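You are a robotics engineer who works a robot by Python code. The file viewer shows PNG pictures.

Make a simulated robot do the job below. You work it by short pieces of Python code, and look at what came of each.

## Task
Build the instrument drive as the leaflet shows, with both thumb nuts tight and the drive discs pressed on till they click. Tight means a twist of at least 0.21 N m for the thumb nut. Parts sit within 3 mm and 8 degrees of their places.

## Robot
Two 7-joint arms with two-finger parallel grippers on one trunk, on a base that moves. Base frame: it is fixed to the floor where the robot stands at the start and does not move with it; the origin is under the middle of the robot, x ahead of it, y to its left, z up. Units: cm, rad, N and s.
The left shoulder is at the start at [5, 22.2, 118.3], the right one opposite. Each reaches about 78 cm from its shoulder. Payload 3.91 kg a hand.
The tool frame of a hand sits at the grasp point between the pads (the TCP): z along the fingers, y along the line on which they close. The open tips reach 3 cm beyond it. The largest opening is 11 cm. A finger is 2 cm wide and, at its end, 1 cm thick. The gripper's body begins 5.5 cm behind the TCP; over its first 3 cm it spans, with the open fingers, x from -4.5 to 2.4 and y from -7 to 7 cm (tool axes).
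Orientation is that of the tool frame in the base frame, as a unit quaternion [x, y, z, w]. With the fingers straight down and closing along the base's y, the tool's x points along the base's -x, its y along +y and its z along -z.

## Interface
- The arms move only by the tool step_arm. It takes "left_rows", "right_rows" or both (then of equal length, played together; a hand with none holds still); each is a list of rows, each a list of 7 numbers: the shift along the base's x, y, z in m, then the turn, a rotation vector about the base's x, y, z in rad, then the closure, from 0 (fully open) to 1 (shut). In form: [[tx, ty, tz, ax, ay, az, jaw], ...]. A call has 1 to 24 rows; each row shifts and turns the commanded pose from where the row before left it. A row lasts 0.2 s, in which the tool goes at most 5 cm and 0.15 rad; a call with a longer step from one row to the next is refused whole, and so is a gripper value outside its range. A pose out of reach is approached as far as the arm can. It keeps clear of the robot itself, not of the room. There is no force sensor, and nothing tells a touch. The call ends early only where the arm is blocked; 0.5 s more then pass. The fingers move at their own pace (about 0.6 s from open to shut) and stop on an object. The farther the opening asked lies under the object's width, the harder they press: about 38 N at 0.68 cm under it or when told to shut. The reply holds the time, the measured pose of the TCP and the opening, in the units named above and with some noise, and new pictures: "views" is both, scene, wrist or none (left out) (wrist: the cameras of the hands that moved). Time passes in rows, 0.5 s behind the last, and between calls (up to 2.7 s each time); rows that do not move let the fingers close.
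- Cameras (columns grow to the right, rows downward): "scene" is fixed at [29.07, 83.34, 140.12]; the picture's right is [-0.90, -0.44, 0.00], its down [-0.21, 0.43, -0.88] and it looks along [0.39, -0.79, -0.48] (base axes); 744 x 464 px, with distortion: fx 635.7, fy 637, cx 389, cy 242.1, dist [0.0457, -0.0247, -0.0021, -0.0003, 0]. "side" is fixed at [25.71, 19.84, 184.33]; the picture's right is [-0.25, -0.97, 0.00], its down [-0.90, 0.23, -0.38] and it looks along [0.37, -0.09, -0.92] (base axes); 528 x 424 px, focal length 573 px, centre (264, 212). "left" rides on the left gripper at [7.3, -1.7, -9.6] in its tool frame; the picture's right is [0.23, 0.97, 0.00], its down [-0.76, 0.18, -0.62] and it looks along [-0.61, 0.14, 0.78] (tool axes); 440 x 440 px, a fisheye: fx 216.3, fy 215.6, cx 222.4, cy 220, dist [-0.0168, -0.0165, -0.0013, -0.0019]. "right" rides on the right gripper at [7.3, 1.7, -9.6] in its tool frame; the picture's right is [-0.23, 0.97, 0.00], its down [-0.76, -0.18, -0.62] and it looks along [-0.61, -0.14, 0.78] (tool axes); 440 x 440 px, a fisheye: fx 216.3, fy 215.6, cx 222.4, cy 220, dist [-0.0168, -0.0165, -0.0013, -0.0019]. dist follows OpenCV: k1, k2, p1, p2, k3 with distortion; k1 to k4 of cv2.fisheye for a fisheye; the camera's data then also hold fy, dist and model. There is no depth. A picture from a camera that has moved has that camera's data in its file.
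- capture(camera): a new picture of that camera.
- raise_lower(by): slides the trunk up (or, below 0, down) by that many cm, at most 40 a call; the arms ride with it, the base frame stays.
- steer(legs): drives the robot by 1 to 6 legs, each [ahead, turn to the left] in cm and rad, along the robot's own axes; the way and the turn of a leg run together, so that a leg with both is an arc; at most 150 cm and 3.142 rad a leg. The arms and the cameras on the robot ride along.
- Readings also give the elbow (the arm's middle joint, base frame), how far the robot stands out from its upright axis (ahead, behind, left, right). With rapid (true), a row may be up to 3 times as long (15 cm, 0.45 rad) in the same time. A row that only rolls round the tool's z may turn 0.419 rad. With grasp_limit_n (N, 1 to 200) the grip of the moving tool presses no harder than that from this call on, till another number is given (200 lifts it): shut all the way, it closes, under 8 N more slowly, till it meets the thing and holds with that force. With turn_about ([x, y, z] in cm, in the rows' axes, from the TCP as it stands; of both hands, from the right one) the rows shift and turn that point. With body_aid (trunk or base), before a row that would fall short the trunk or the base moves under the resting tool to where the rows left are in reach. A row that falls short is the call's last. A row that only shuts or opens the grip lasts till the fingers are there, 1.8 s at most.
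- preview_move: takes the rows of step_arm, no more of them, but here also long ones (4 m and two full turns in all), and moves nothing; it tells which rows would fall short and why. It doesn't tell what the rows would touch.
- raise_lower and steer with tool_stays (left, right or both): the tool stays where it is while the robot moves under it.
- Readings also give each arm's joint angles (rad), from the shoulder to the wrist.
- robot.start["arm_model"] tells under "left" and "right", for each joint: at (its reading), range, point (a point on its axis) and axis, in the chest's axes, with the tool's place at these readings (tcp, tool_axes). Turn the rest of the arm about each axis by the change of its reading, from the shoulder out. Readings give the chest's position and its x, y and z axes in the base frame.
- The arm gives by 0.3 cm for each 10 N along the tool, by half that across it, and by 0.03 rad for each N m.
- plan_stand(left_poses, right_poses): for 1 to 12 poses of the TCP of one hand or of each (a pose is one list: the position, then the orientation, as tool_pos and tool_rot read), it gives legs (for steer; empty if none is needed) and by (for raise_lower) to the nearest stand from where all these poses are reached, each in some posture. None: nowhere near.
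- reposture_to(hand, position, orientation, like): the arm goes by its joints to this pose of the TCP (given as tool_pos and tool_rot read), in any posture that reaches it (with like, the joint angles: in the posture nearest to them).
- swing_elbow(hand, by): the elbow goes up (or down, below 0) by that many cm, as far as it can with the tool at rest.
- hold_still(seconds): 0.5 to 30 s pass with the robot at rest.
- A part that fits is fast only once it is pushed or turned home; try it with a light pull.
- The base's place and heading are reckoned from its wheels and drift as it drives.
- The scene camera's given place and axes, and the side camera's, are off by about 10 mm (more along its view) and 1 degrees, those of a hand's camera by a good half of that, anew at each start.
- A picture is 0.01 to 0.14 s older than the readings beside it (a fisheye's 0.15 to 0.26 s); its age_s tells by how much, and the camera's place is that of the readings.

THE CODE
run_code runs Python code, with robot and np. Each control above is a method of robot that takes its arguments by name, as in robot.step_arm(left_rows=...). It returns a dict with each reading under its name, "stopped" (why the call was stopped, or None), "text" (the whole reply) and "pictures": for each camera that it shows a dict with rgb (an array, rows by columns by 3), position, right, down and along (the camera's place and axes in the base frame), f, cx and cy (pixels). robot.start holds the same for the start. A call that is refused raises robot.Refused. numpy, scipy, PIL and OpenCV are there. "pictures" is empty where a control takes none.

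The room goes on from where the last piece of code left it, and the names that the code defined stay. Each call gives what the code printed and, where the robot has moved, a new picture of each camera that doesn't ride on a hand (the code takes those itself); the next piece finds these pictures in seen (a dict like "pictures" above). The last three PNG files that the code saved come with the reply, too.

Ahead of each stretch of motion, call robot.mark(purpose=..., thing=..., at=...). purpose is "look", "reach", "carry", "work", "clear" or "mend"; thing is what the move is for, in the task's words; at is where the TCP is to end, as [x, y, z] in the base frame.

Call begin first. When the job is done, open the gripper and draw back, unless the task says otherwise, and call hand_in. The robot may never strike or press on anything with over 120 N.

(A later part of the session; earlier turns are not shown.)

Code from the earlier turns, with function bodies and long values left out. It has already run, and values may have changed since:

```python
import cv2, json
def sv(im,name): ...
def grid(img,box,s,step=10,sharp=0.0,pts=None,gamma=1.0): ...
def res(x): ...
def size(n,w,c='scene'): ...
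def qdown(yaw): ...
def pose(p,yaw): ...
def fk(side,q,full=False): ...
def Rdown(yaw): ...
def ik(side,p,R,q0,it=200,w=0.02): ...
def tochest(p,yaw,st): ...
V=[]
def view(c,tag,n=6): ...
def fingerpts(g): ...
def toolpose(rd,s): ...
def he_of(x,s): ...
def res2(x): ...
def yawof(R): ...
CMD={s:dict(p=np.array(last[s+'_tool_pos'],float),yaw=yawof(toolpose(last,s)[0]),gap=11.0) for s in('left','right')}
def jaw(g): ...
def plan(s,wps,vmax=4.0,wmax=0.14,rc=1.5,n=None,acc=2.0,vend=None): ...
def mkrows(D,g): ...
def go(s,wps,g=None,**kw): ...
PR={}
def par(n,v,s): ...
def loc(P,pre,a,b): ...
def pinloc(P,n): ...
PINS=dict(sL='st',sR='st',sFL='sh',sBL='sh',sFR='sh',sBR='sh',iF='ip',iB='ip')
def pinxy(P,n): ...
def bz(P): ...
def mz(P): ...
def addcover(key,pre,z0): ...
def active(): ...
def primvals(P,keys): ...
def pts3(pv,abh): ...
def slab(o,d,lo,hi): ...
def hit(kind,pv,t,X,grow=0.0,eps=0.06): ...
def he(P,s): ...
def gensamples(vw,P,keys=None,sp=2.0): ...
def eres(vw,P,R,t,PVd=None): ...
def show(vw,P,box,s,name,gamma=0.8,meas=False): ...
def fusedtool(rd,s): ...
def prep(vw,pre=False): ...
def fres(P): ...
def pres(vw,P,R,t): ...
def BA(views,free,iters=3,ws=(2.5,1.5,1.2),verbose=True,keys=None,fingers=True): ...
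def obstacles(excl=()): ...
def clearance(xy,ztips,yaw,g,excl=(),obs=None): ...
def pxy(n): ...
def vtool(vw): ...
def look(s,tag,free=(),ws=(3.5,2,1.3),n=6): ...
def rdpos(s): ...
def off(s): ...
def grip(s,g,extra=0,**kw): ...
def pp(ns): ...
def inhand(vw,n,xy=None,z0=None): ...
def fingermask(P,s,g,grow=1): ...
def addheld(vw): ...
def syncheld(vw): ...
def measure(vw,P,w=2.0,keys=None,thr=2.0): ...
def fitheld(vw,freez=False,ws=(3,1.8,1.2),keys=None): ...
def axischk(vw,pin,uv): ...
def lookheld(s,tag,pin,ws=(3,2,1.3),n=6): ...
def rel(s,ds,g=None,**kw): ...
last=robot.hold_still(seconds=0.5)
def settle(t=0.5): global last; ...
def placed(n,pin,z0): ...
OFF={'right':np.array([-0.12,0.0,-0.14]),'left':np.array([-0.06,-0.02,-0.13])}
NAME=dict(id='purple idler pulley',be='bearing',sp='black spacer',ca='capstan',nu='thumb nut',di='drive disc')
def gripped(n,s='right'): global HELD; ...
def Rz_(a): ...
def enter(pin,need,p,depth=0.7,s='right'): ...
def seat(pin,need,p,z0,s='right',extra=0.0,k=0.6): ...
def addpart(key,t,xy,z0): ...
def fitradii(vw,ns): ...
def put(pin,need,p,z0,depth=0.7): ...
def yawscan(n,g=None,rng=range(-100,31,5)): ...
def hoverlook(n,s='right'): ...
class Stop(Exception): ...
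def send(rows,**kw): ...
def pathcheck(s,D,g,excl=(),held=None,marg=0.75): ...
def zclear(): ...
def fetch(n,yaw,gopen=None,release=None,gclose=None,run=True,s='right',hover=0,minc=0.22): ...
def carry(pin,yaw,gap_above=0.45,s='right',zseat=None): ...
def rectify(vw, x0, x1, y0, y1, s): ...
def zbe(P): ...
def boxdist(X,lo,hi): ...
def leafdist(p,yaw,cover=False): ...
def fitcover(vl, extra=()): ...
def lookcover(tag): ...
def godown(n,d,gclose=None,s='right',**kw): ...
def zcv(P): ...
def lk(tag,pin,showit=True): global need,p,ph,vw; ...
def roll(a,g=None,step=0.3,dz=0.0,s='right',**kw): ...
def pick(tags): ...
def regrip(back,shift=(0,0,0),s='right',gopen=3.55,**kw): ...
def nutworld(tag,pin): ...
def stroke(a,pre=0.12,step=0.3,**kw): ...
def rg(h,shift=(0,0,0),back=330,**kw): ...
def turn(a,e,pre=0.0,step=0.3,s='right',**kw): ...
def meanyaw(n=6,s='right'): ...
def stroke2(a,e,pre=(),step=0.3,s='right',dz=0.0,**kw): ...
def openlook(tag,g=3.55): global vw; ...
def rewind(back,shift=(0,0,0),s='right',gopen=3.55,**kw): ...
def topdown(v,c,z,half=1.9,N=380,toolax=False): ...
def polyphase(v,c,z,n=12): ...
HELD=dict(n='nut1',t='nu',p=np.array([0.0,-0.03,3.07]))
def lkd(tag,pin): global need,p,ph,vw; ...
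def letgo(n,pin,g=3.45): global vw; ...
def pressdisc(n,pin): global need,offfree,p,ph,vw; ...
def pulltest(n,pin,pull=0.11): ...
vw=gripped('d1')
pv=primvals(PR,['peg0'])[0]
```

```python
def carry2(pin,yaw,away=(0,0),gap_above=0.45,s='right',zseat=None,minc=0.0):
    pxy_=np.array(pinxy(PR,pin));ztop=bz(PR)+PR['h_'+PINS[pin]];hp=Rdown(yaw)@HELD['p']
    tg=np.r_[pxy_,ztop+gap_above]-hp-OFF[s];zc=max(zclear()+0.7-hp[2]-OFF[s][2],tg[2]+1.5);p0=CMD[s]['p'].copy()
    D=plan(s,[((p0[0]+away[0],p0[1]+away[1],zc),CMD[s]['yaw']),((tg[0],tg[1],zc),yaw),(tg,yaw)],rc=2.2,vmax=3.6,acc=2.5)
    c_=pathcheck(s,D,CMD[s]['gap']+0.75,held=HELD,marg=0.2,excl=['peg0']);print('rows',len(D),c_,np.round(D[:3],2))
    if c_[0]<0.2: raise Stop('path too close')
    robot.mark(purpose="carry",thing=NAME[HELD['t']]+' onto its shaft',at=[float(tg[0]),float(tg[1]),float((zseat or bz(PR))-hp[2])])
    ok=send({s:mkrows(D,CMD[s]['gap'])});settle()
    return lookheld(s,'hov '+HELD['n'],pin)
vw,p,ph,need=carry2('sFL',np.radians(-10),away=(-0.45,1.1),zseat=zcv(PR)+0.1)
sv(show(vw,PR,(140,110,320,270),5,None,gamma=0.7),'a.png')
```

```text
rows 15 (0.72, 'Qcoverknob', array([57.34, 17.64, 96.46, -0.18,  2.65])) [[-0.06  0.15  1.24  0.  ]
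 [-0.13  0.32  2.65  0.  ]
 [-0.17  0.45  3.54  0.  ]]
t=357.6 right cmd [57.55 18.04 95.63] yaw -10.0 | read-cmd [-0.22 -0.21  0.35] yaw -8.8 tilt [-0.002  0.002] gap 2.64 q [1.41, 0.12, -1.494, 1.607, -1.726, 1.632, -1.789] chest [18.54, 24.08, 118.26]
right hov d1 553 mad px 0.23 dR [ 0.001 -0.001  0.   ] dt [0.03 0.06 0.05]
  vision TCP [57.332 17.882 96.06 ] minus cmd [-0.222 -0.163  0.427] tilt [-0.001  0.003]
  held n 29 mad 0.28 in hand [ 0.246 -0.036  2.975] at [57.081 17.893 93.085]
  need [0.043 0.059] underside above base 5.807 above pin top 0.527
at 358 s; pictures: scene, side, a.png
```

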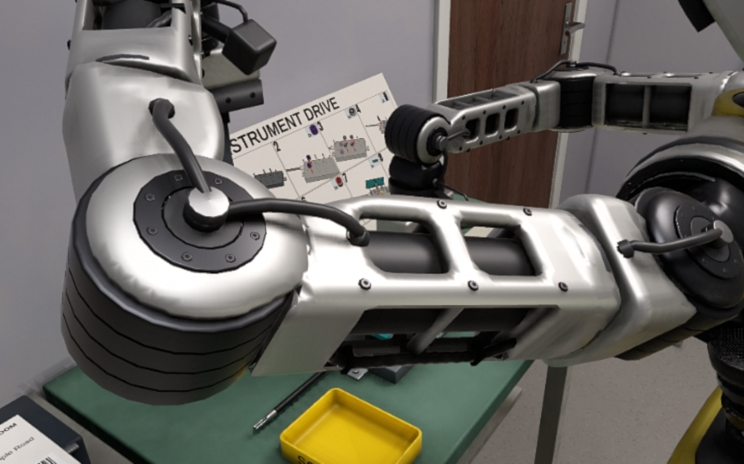

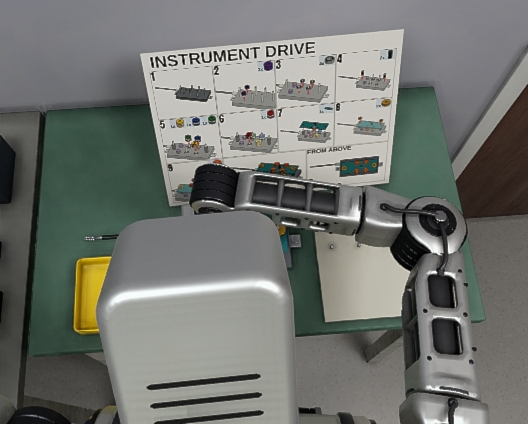

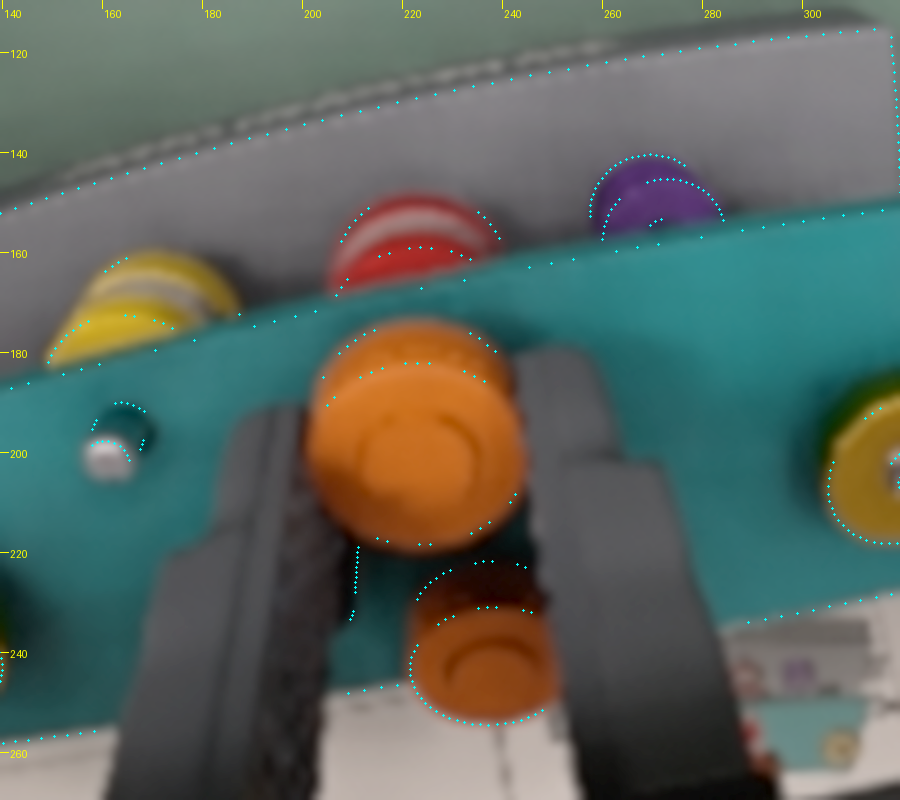

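```python
ok=pressdisc('d1','sFL')
```

```text
t=359.4 right cmd [57.6  18.1  94.53] yaw -10.0 | read-cmd [-0.26 -0.23  0.38] yaw -8.8 tilt [-0.002  0.002] gap 2.63 q [1.393, 0.119, -1.511, 1.6, -1.744, 1.613, -1.792] chest [18.53, 24.09, 118.26]
right in d1 557 mad px 0.22 dR [-0.    -0.001 -0.   ] dt [ 0.05  0.06 -0.01]
  vision TCP [57.39  17.932 94.911] minus cmd [-0.206 -0.173  0.384] tilt [-0.001  0.002]
  held n 28 mad 0.32 in hand [ 0.235 -0.045  2.975] at [57.147 17.929 91.936]
  need [-0.024  0.023] underside above base 4.657 above pin top -0.622
  went down 1.150 of 1.107
underside above cover 0.338, free offset 0.384
t=360.9 right cmd [57.58 18.12 93.62] yaw -10.0 | read-cmd [-0.16 -0.17  0.97] yaw -8.8 tilt [-0.002  0.002] gap 2.63 q [1.389, 0.117, -1.515, 1.595, -1.747, 1.607, -1.796] chest [18.38, 23.99, 118.2]
right press d1 557 mad px 0.24 dR [-0.002 -0.001  0.001] dt [-0.06  0.02  0.06]
  vision TCP [57.36  17.959 94.652] minus cmd [-0.225 -0.157  1.033] tilt [-0.001  0.003]
  held n 29 mad 0.52 in hand [ 0.229 -0.041  2.975] at [57.124 17.961 91.677]
  need [-0.001 -0.009] underside above base 4.399 above pin top -0.881
  disc underside above cover 0.079 TCP z 94.652 minus cmd 1.033 gap 2.63
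at 361 s; pictures: scene, side, a.png
```

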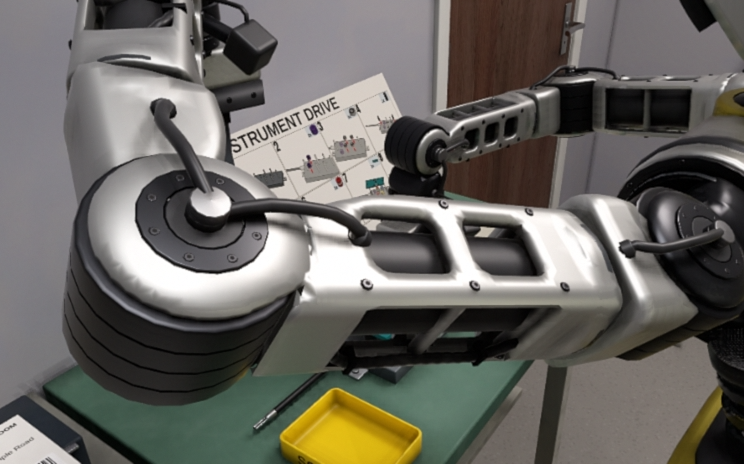

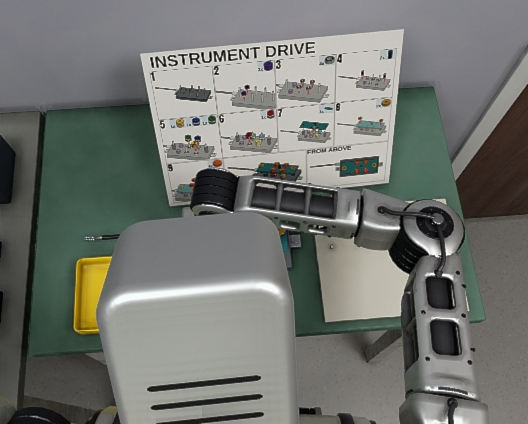

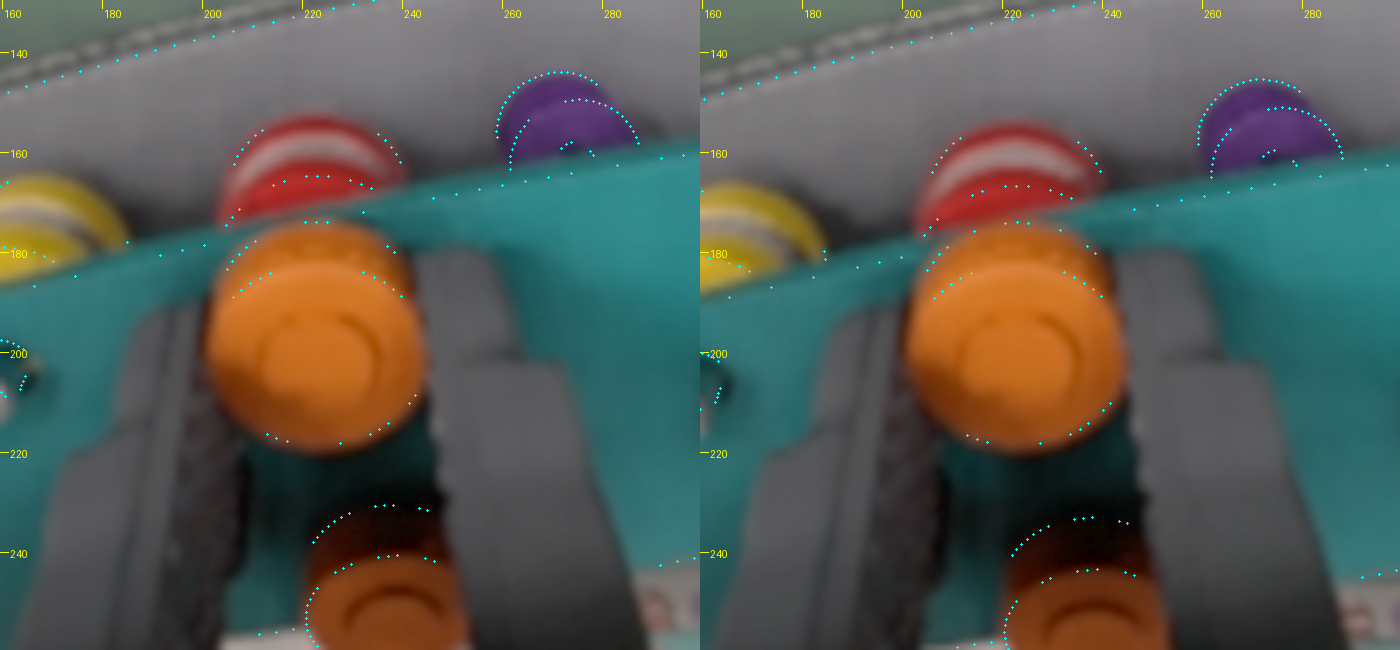

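```python
ok=pulltest('d1','sFL')
yawscan('d2',3.6)
```

```text
t=362.1 right cmd [57.58 18.12 94.38] yaw -10.0 | read-cmd [-0.16 -0.18  0.21] yaw -8.8 tilt [-0.002  0.006] gap 2.67 q [1.389, 0.122, -1.513, 1.602, -1.747, 1.606, -1.794] chest [18.5, 24.06, 118.1]
right pull d1 562 mad px 0.25 dR [-0.    -0.001  0.   ] dt [-0.05  0.01  0.06]
  vision TCP [57.367 17.955 94.646] minus cmd [-0.218 -0.161  0.269] tilt [-0.001  0.006]
  held n 32 mad 0.50 in hand [ 0.235 -0.05   2.975] at [57.125 17.959 91.672]
  need [-0.001 -0.007] underside above base 4.393 above pin top -0.887
  disc underside above cover 0.073 TCP z 94.646 minus cmd 0.269 gap 2.67
came up -0.005
t=363.2 right cmd [57.58 18.12 94.38] yaw -10.0 | read-cmd [-0.22 -0.23  0.18] yaw -8.8 tilt [ 0.006 -0.   ] gap 3.46 q [1.393, 0.119, -1.517, 1.602, -1.751, 1.609, -1.789] chest [18.51, 24.07, 118.12]
right open d1 633 mad px 0.26 dR [0. 0. 0.] dt [0.   0.07 0.15]
hand rose 0.050 cm = 1.7 N; disc underside above cover 0.114 (held 0.073); TCP-cmd [-0.224 -0.159  0.319]
d2 -100:0.6 -95:0.4 -90:0.2 -85:-0.1 -80:-0.3 -75:-0.3 -70:-0.3 -65:-0.3 -60:-0.3 -55:-0.3 -50:-0.3 -45:-0.3 -40:-0.3 -35:-0.2 -30:0.0 -25:0.2 -20:0.4 -15:0.6 -10:0.8 -5:0.7 0:0.6 5:0.5 10:0.6 15:0.6 20:0.7 25:0.7 30:0.7
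at 364 s; pictures: scene, side, a.png
```

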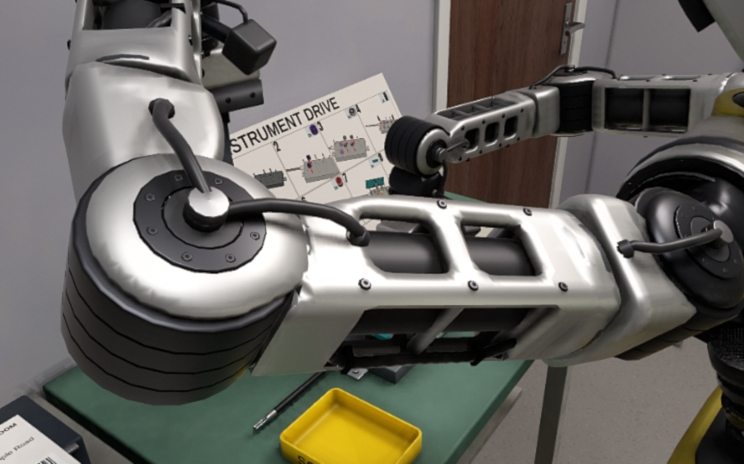

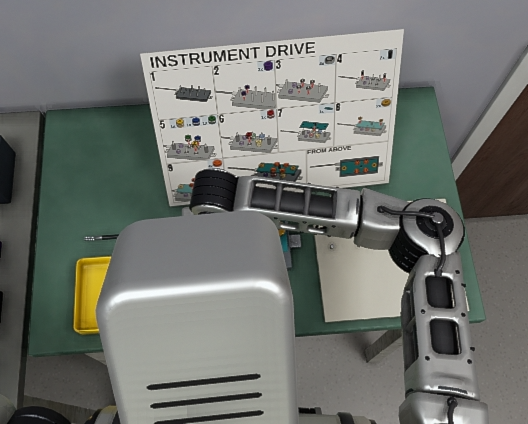

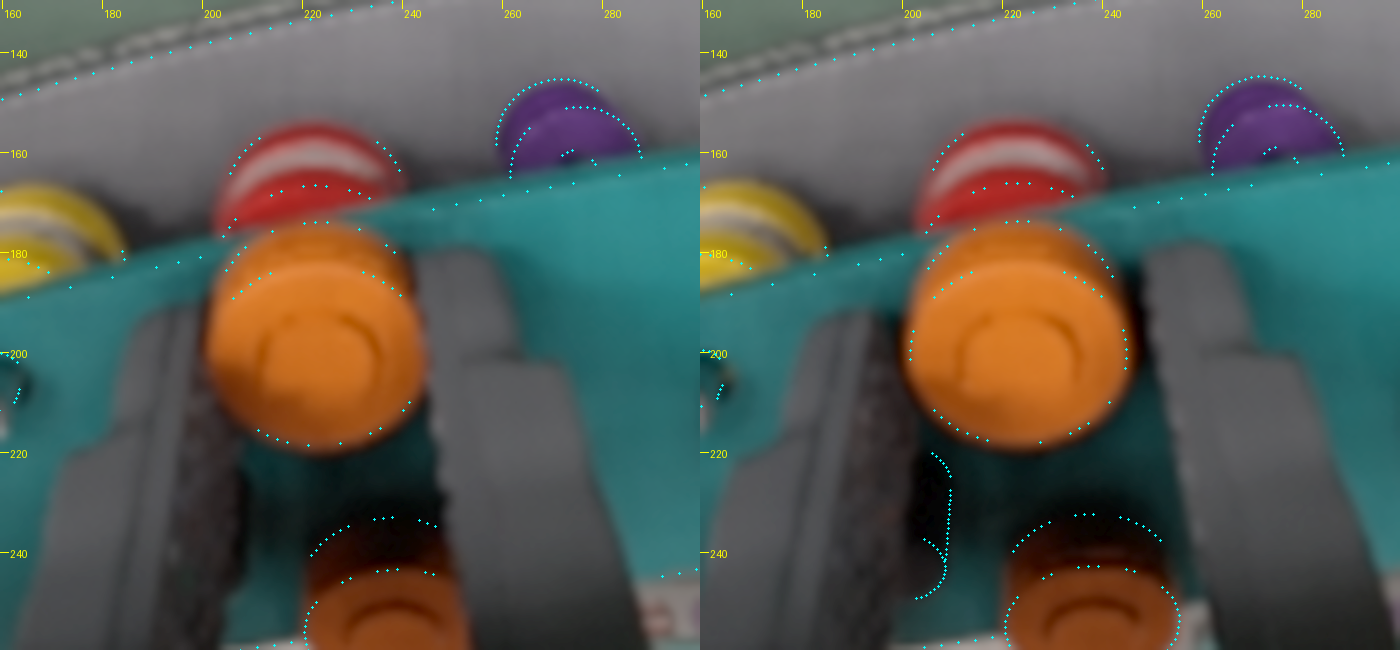

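```python
OFF['right']=np.array([-0.21,-0.18,0.35])
fetch('d2',np.radians(-9),gopen=3.55,hover=1.7,minc=0.15)
vw,d=hoverlook('d2');sv(show(vw,PR,(130,110,330,290),4,None,gamma=0.8),'a.png')
```

```text
rows 14 exit (0.31, 'Pd1', array([57.37, 17.86, 96.42, -0.17,  3.45])) entry (0.4, 'd2', array([ 54.98, -14.52,  90.62,  -0.16,   3.55]))
t=366.9 right cmd [ 55.19 -14.34  90.24] yaw -9.0 | read-cmd [-0.18 -0.07  0.18] yaw -7.8 tilt [-0.004 -0.004] gap 3.55 q [1.279, 0.937, -1.461, 1.689, -1.758, 1.47, -2.531] chest [18.5, 24.07, 118.12]
right pre d2 229 mad px 0.10 dR [ 0.001 -0.     0.001] dt [-0.01  0.03 -0.03]
  vision TCP [ 55.013 -14.358  90.439] minus cmd [-0.174 -0.014  0.201] tips-cmd xy [-0.182 -0.02 ] tilt [-0.004 -0.002] yaw -7.72
  to go [-0.037 -0.113 -1.551]
at 367 s; pictures: scene, side, a.png
```

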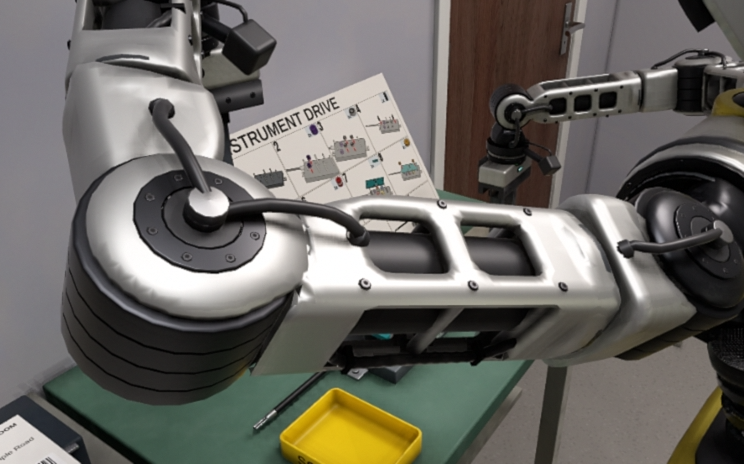

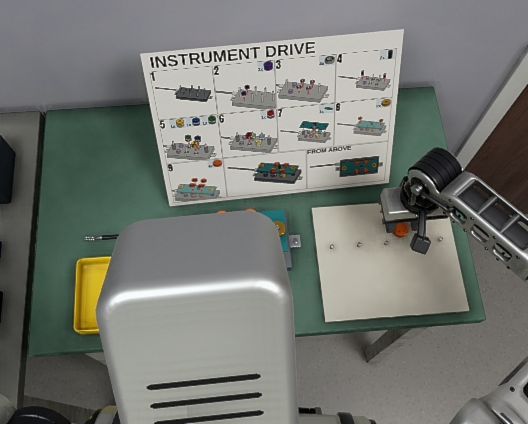

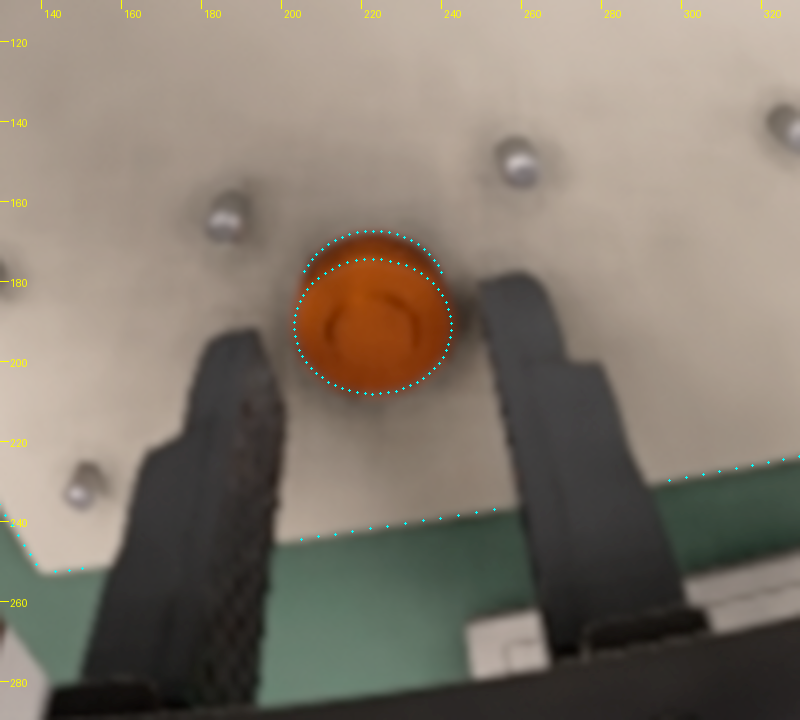

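```python
godown('d2',d+np.array([0.03,0,0.03]),gclose=1.9)
vw=gripped('d2');sv(show(vw,PR,(160,130,300,260),5,None,gamma=0.7),'a.png');print(last['right_finger_gap'],HELD)
```

```text
t=368.8 right cmd [ 55.19 -14.43  88.72] yaw -9.0 | read-cmd [-0.05 -0.14  0.33] yaw -7.8 tilt [-0.004 -0.002] gap 2.68 q [1.255, 0.929, -1.471, 1.667, -1.773, 1.44, -2.539] chest [18.51, 24.07, 118.12]
right grip d2 130 mad px 0.05 dR [-0.  0.  0.] dt [-0.04  0.04 -0.04]
  vision TCP minus cmd [-0.089 -0.099  0.281] tilt [-0.004 -0.002] map in hand [0.123 0.039 3.102]
  held n 56 mad 0.27 in hand [ 0.113 -0.044  3.103] at [ 54.966 -14.56   85.897]
2.67 {'n': 'd2', 't': 'di', 'p': array([ 0.113, -0.044,  3.103])}
at 369 s; pictures: scene, side, a.png
```

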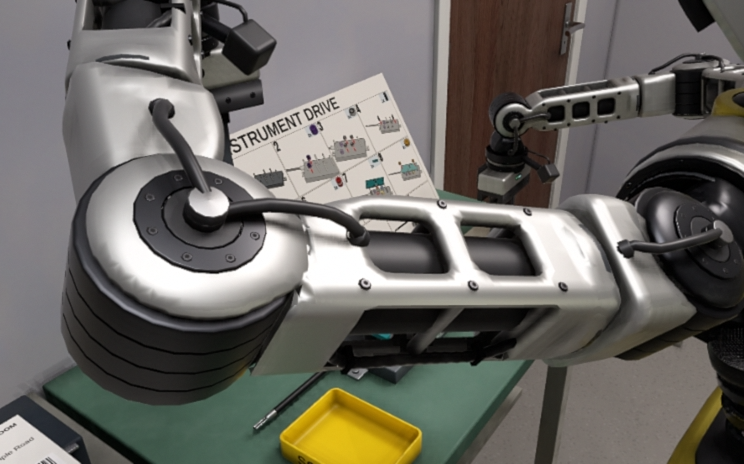

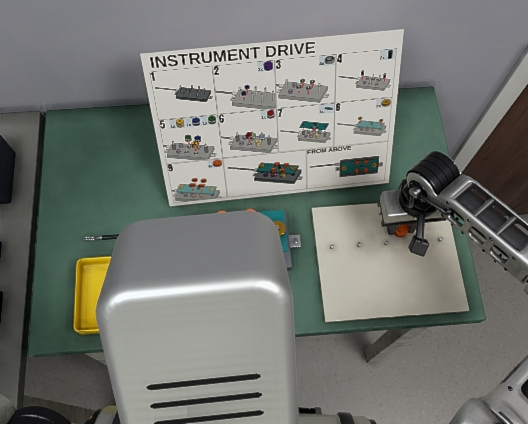

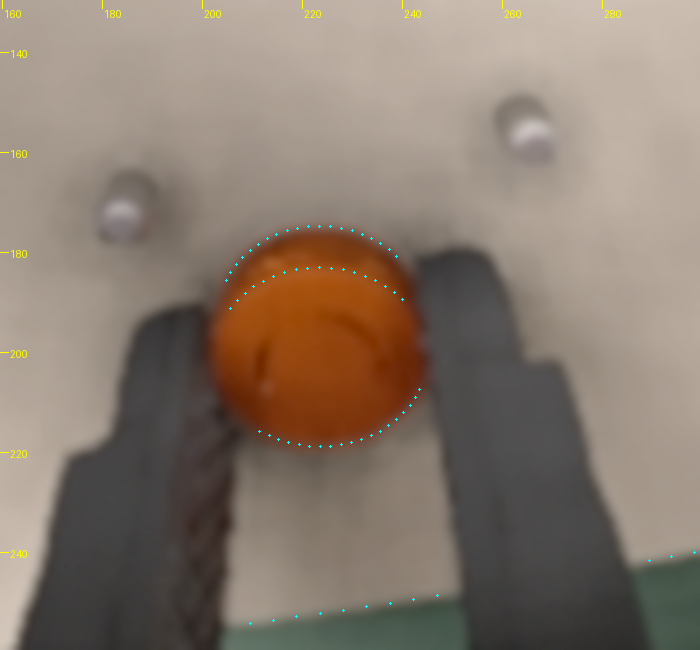

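```python
HELD['p']=np.array([0.105,-0.045,3.115])
OFF['right']=np.array([-0.19,-0.1,0.32])
vw,p,ph,need=carry('sFR',np.radians(-10),zseat=zcv(PR)+0.1)
sv(show(vw,PR,(140,110,320,270),5,None,gamma=0.7),'a.png')
```

```text
rows 13 (0.81, 'Qcoverknob', array([56.47, 13.22, 96.48, -0.17,  2.45]))
t=372.5 right cmd [56.66 13.32 95.8 ] yaw -10.0 | read-cmd [-0.21 -0.16  0.36] yaw -8.9 tilt [-0.    -0.002] gap 2.67 q [1.408, 0.272, -1.492, 1.723, -1.721, 1.63, -1.822] chest [18.58, 24.12, 118.31]
right hov d2 581 mad px 0.25 dR [-0.    -0.     0.001] dt [ 0.06  0.04 -0.04]
  vision TCP [56.498 13.189 96.133] minus cmd [-0.164 -0.132  0.329] tilt [ 0.    -0.002]
  held n 28 mad 0.49 in hand [ 0.124 -0.033  3.115] at [56.371 13.169 93.018]
  need [-0.01   0.026] underside above base 5.739 above pin top 0.459
at 373 s; pictures: scene, side, a.png
```

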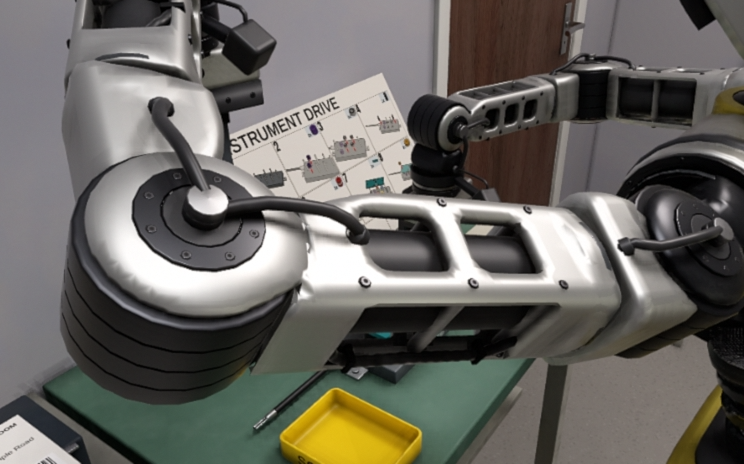

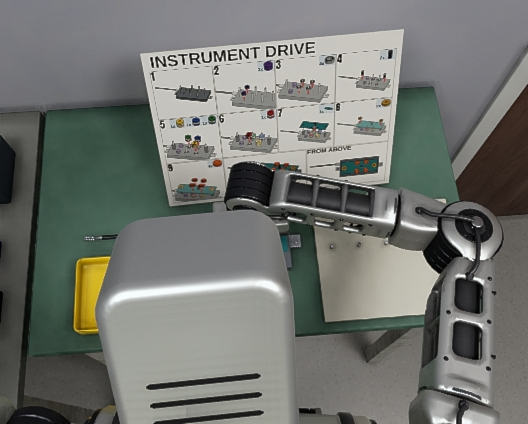

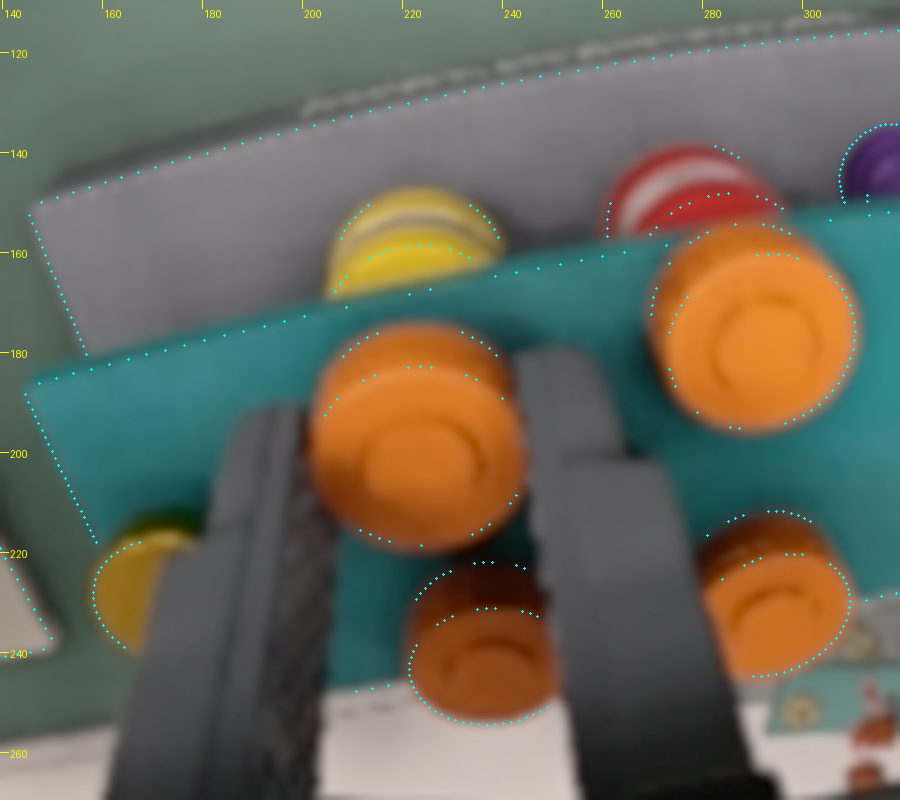

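```python
ok=pressdisc('d2','sFR')
```

```text
t=374.3 right cmd [56.65 13.35 94.76] yaw -10.0 | read-cmd [-0.11 -0.12  0.28] yaw -8.9 tilt [-0.    -0.002] gap 2.67 q [1.393, 0.272, -1.506, 1.719, -1.738, 1.614, -1.826] chest [18.58, 24.11, 118.31]
right in d2 588 mad px 0.28 dR [-0.     0.001  0.002] dt [-0.04 -0.05  0.05]
  vision TCP [56.499 13.176 95.081] minus cmd [-0.154 -0.171  0.316] tilt [-0.001 -0.002]
  held n 36 mad 0.41 in hand [ 0.114 -0.038  3.115] at [56.378 13.149 91.966]
  need [-0.017  0.046] underside above base 4.687 above pin top -0.593
  went down 1.052 of 1.039
underside above cover 0.368, free offset 0.316
t=375.7 right cmd [56.64 13.37 93.83] yaw -10.0 | read-cmd [-0.21 -0.12  0.88] yaw -8.8 tilt [-0.    -0.002] gap 2.67 q [1.386, 0.271, -1.511, 1.714, -1.747, 1.607, -1.829] chest [18.34, 24.08, 118.33]
right press d2 586 mad px 0.26 dR [-0.     0.     0.001] dt [ 0.08 -0.04  0.02]
  vision TCP [56.512 13.224 94.735] minus cmd [-0.133 -0.146  0.908] tilt [-0.001 -0.004]
  held n 31 mad 0.49 in hand [ 0.123 -0.051  3.115] at [56.381 13.18  91.62 ]
  need [-0.019  0.014] underside above base 4.342 above pin top -0.938
  disc underside above cover 0.022 TCP z 94.735 minus cmd 0.908 gap 2.67
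at 376 s; pictures: scene, side, a.png
```

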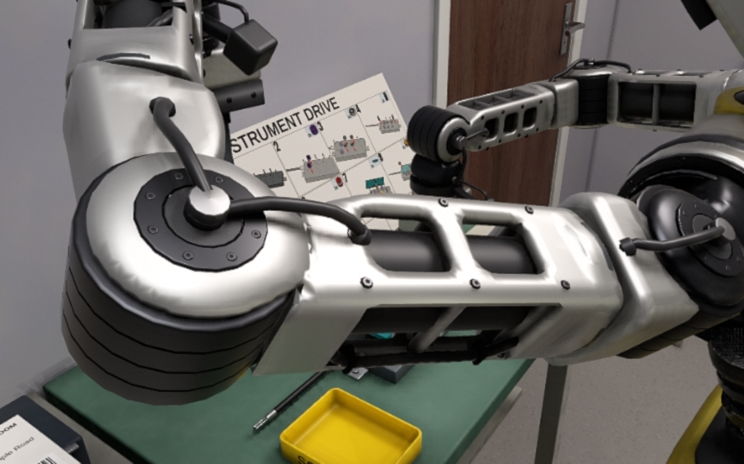

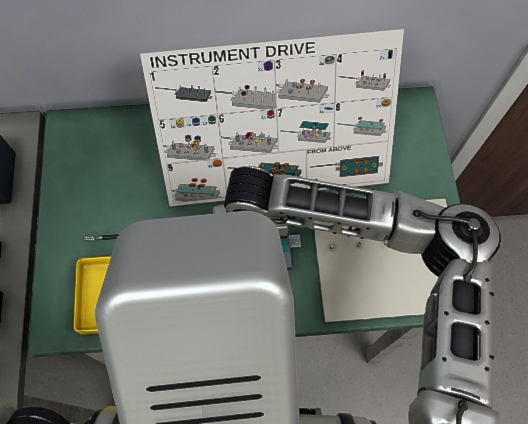

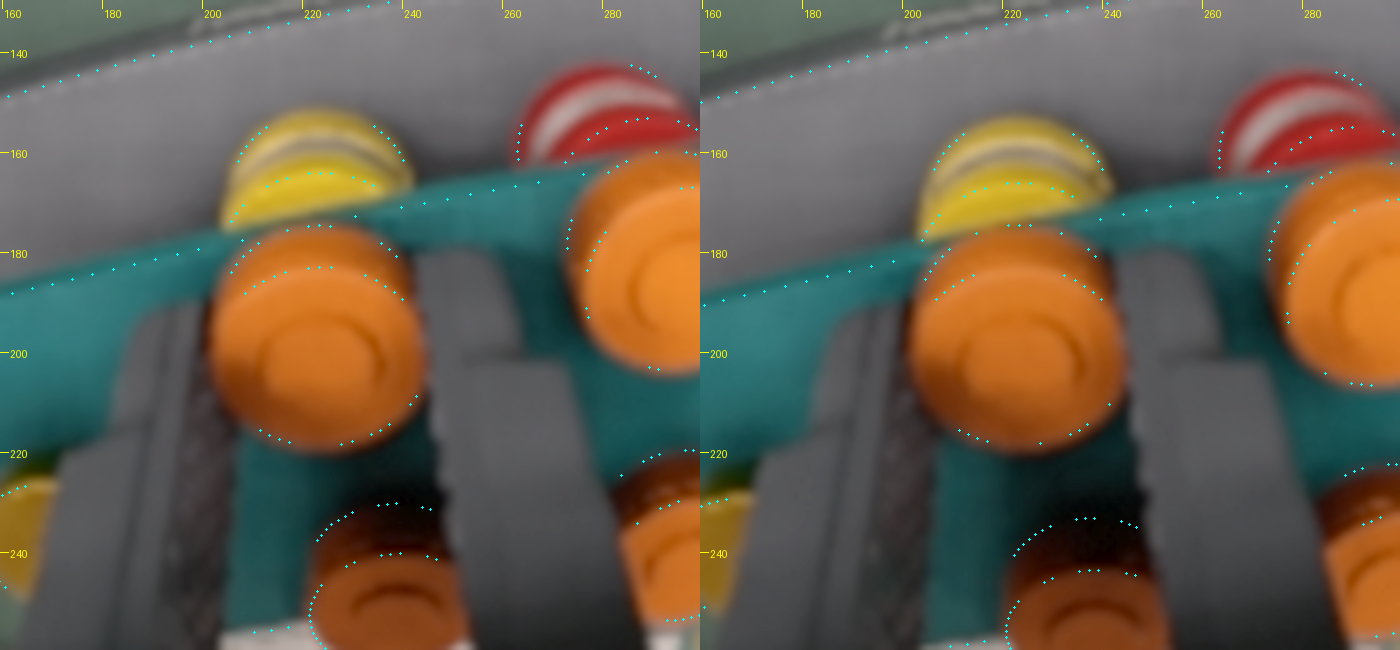

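```python
ok=pulltest('d2','sFR',pull=0.12)
```

```text
t=376.9 right cmd [56.64 13.37 94.54] yaw -10.0 | read-cmd [-0.2  -0.11  0.17] yaw -8.8 tilt [-0.    -0.004] gap 2.67 q [1.389, 0.271, -1.513, 1.716, -1.744, 1.609, -1.827] chest [18.59, 23.96, 118.21]
right pull d2 585 mad px 0.26 dR [-0.     0.001  0.001] dt [ 0.08 -0.04  0.02]
  vision TCP [56.515 13.224 94.734] minus cmd [-0.129 -0.146  0.196] tilt [-0.001 -0.004]
  held n 31 mad 0.57 in hand [ 0.121 -0.048  3.115] at [56.384 13.181 91.62 ]
  need [-0.022  0.013] underside above base 4.341 above pin top -0.939
  disc underside above cover 0.021 TCP z 94.734 minus cmd 0.196 gap 2.67
came up -0.001
t=378.0 right cmd [56.64 13.37 94.54] yaw -10.0 | read-cmd [-0.12 -0.17  0.24] yaw -8.8 tilt [-0.    -0.004] gap 3.45 q [1.391, 0.269, -1.511, 1.716, -1.742, 1.613, -1.826] chest [18.58, 23.96, 118.24]
right open d2 635 mad px 0.28 dR [0.    0.001 0.001] dt [-0.01  0.07  0.13]
hand rose 0.157 cm = 5.2 N; disc underside above cover 0.109 (held 0.021); TCP-cmd [-0.123 -0.112  0.352]
at 379 s; pictures: scene, side, a.png
```

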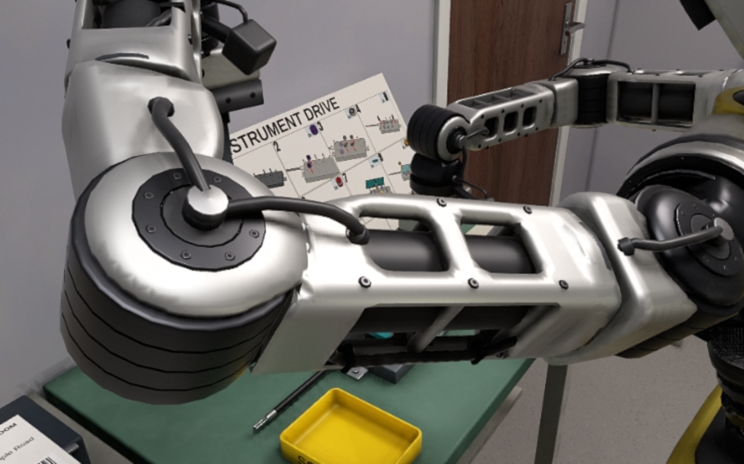

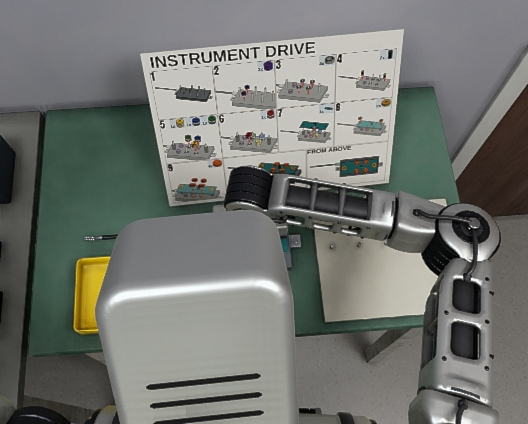

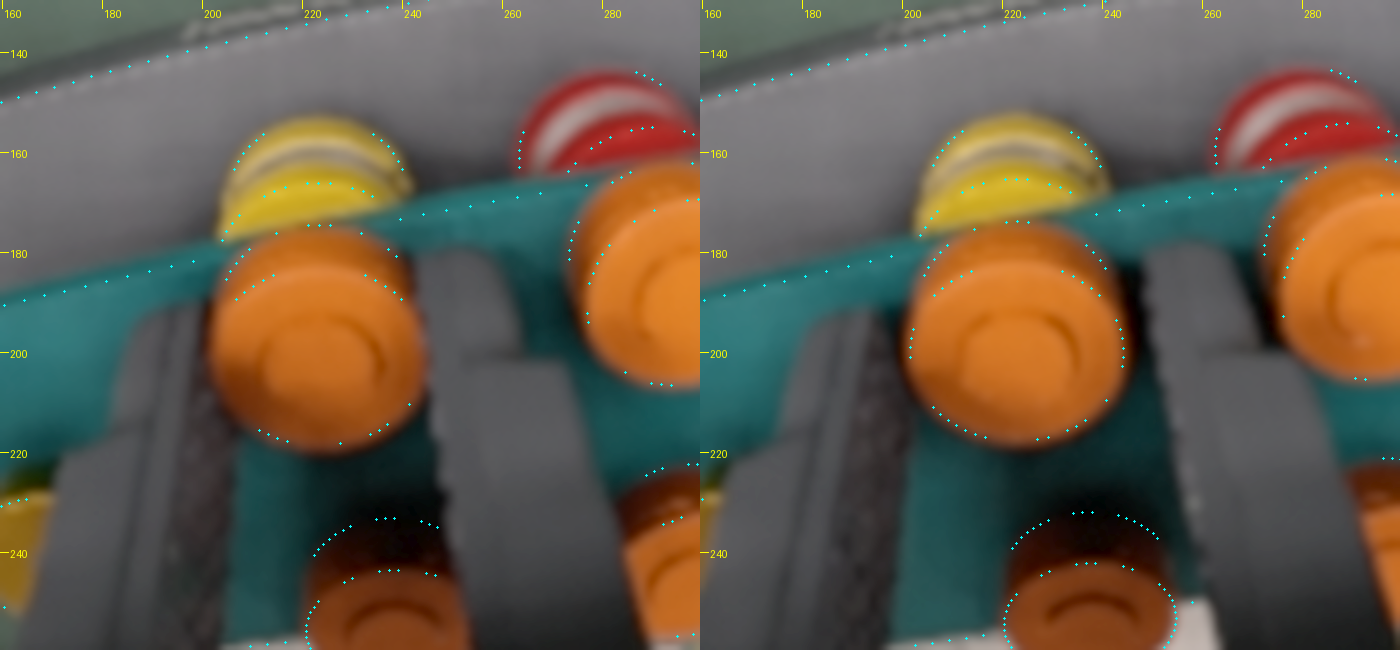

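```python
OFF['right']=np.array([-0.12,-0.11,0.35]);s='right';p0=CMD[s]['p'].copy();tg=np.array([50.5,11.0,109.0])
D=plan(s,[((p0[0],p0[1],99.5),CMD[s]['yaw']),(tg,CMD[s]['yaw'])],rc=1.8,vmax=3.4,acc=2.5)
zz=p0[2]+np.cumsum(D[:,2]);up_=int(np.argmax(zz>99))+1;gs=[3.45 if i<=up_ else 11.0 for i in range(len(D))]
c=pathcheck(s,D,gs);print(len(D),c,np.round(D,2))
if c[0]>0.2:
    robot.mark(purpose="clear",thing="drive disc",at=[float(x) for x in tg])
    send({'right':mkrows(D,gs),'left':mkrows(np.zeros((len(D),4)),11.0)});settle()
    vw=view('right','final',8);prep(vw);vw['cmd']=CMD[s]['p'].copy();BA([vw],[],ws=(3,2,1.3),fingers=False)
    a=grid(vw['f32'],(120,110,340,260),5,step=20,gamma=0.8);sv(a,'a.png');sv(show(vw,PR,(120,110,340,260),5,None,gamma=0.8),'b.png')
    sv(cv2.resize(vw['rgb'],None,fx=2,fy=2,interpolation=cv2.INTER_CUBIC),'c.png')
```

```text
7 (0.26, 'Pd2', array([56.52, 13.26, 94.89, -0.17,  3.45])) [[ 0.    0.    1.1   0.  ]
 [-0.01 -0.    2.37  0.  ]
 [-0.94 -0.36  2.95 -0.  ]
 [-1.68 -0.65  2.59  0.  ]
 [-1.68 -0.65  2.59  0.  ]
 [-1.26 -0.49  1.95  0.  ]
 [-0.59 -0.23  0.91  0.  ]]
t=380.5 right cmd [ 50.5  11.  109. ] yaw -10.0 | read-cmd [-0.34 -0.12  0.36] yaw -8.7 tilt [-0.004  0.002] gap 10.97 q [1.733, 0.41, -1.386, 1.962, -1.33, 1.742, -1.679] chest [18.37, 24.07, 117.98]
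t=380.5 left cmd [ 64.    47.   120.15] yaw -25.0 | read-cmd [-0.08  0.32 -0.12] yaw -24.7 tilt [-0.007 -0.003] gap 10.98 q [2.244, 1.171, -1.696, 1.751, 1.941, -2.007, 0.489] chest [18.37, 24.07, 117.98]
right final 405 mad px 0.24 dR [-0.001 -0.002 -0.001] dt [0.05 0.02 0.07]
at 381 s; pictures: scene, side, a.png, b.png, c.png
```

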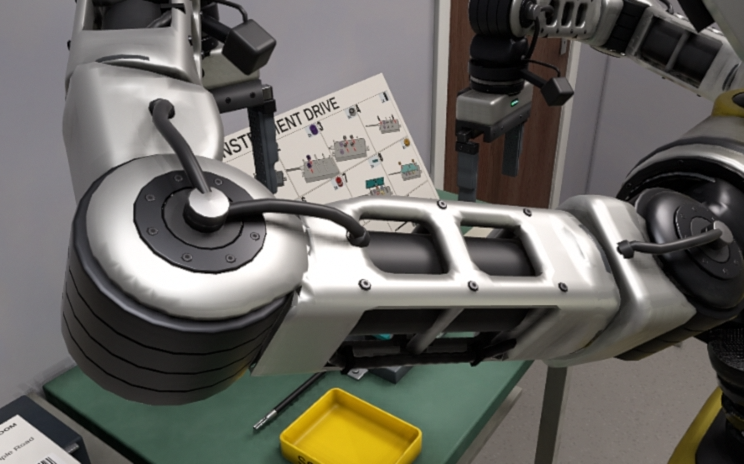

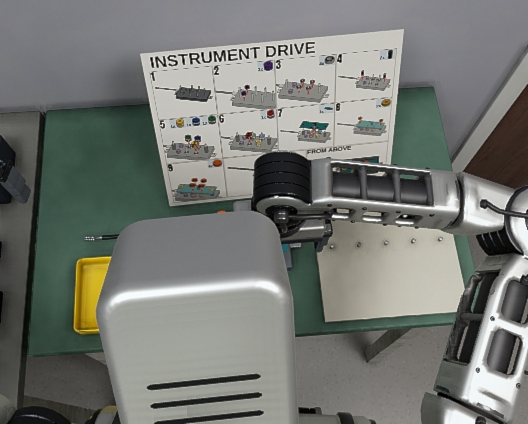

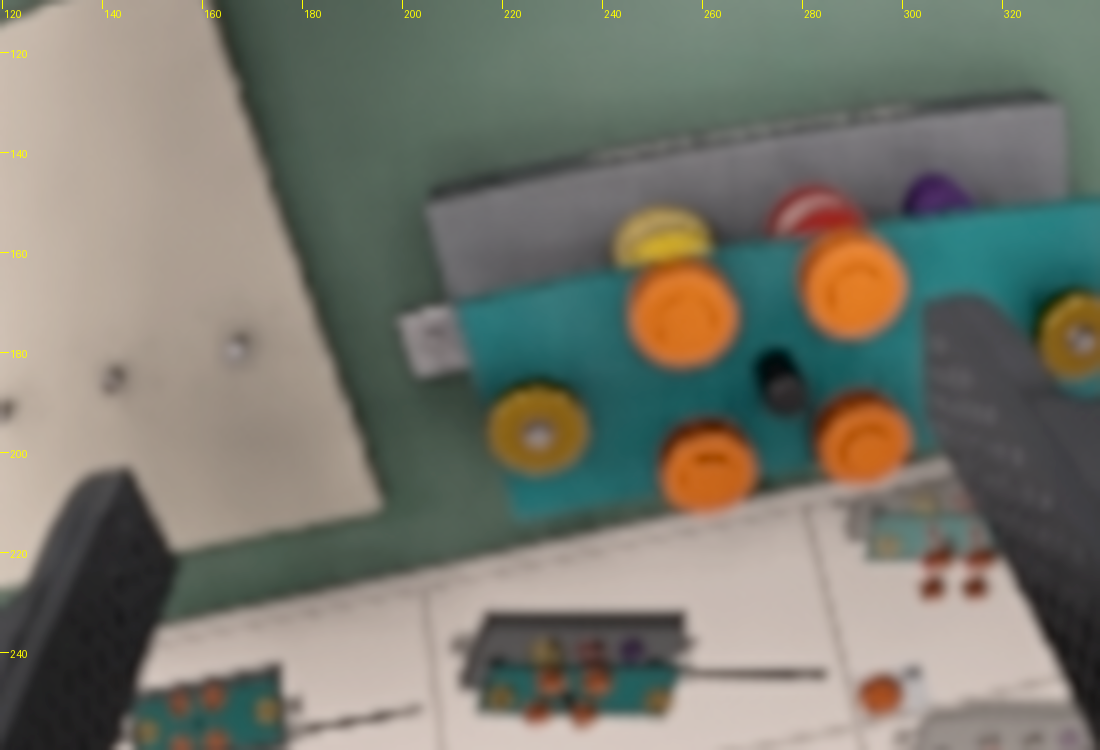

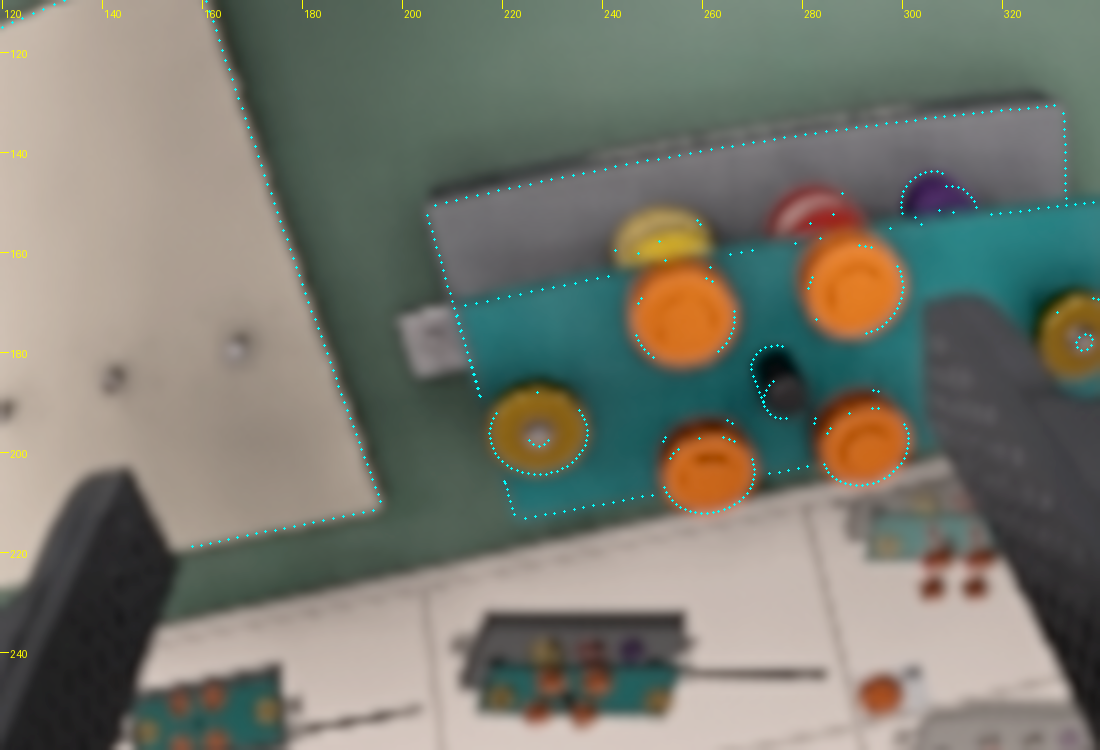

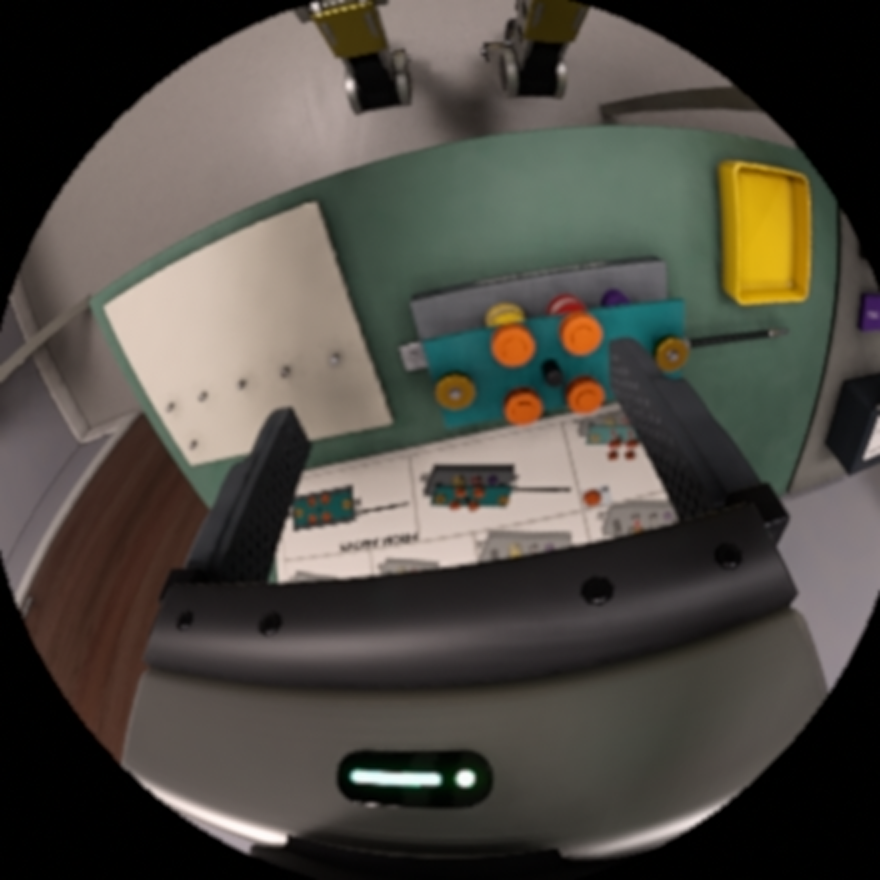

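Request:
hand_in()

```text
Handed in.
```

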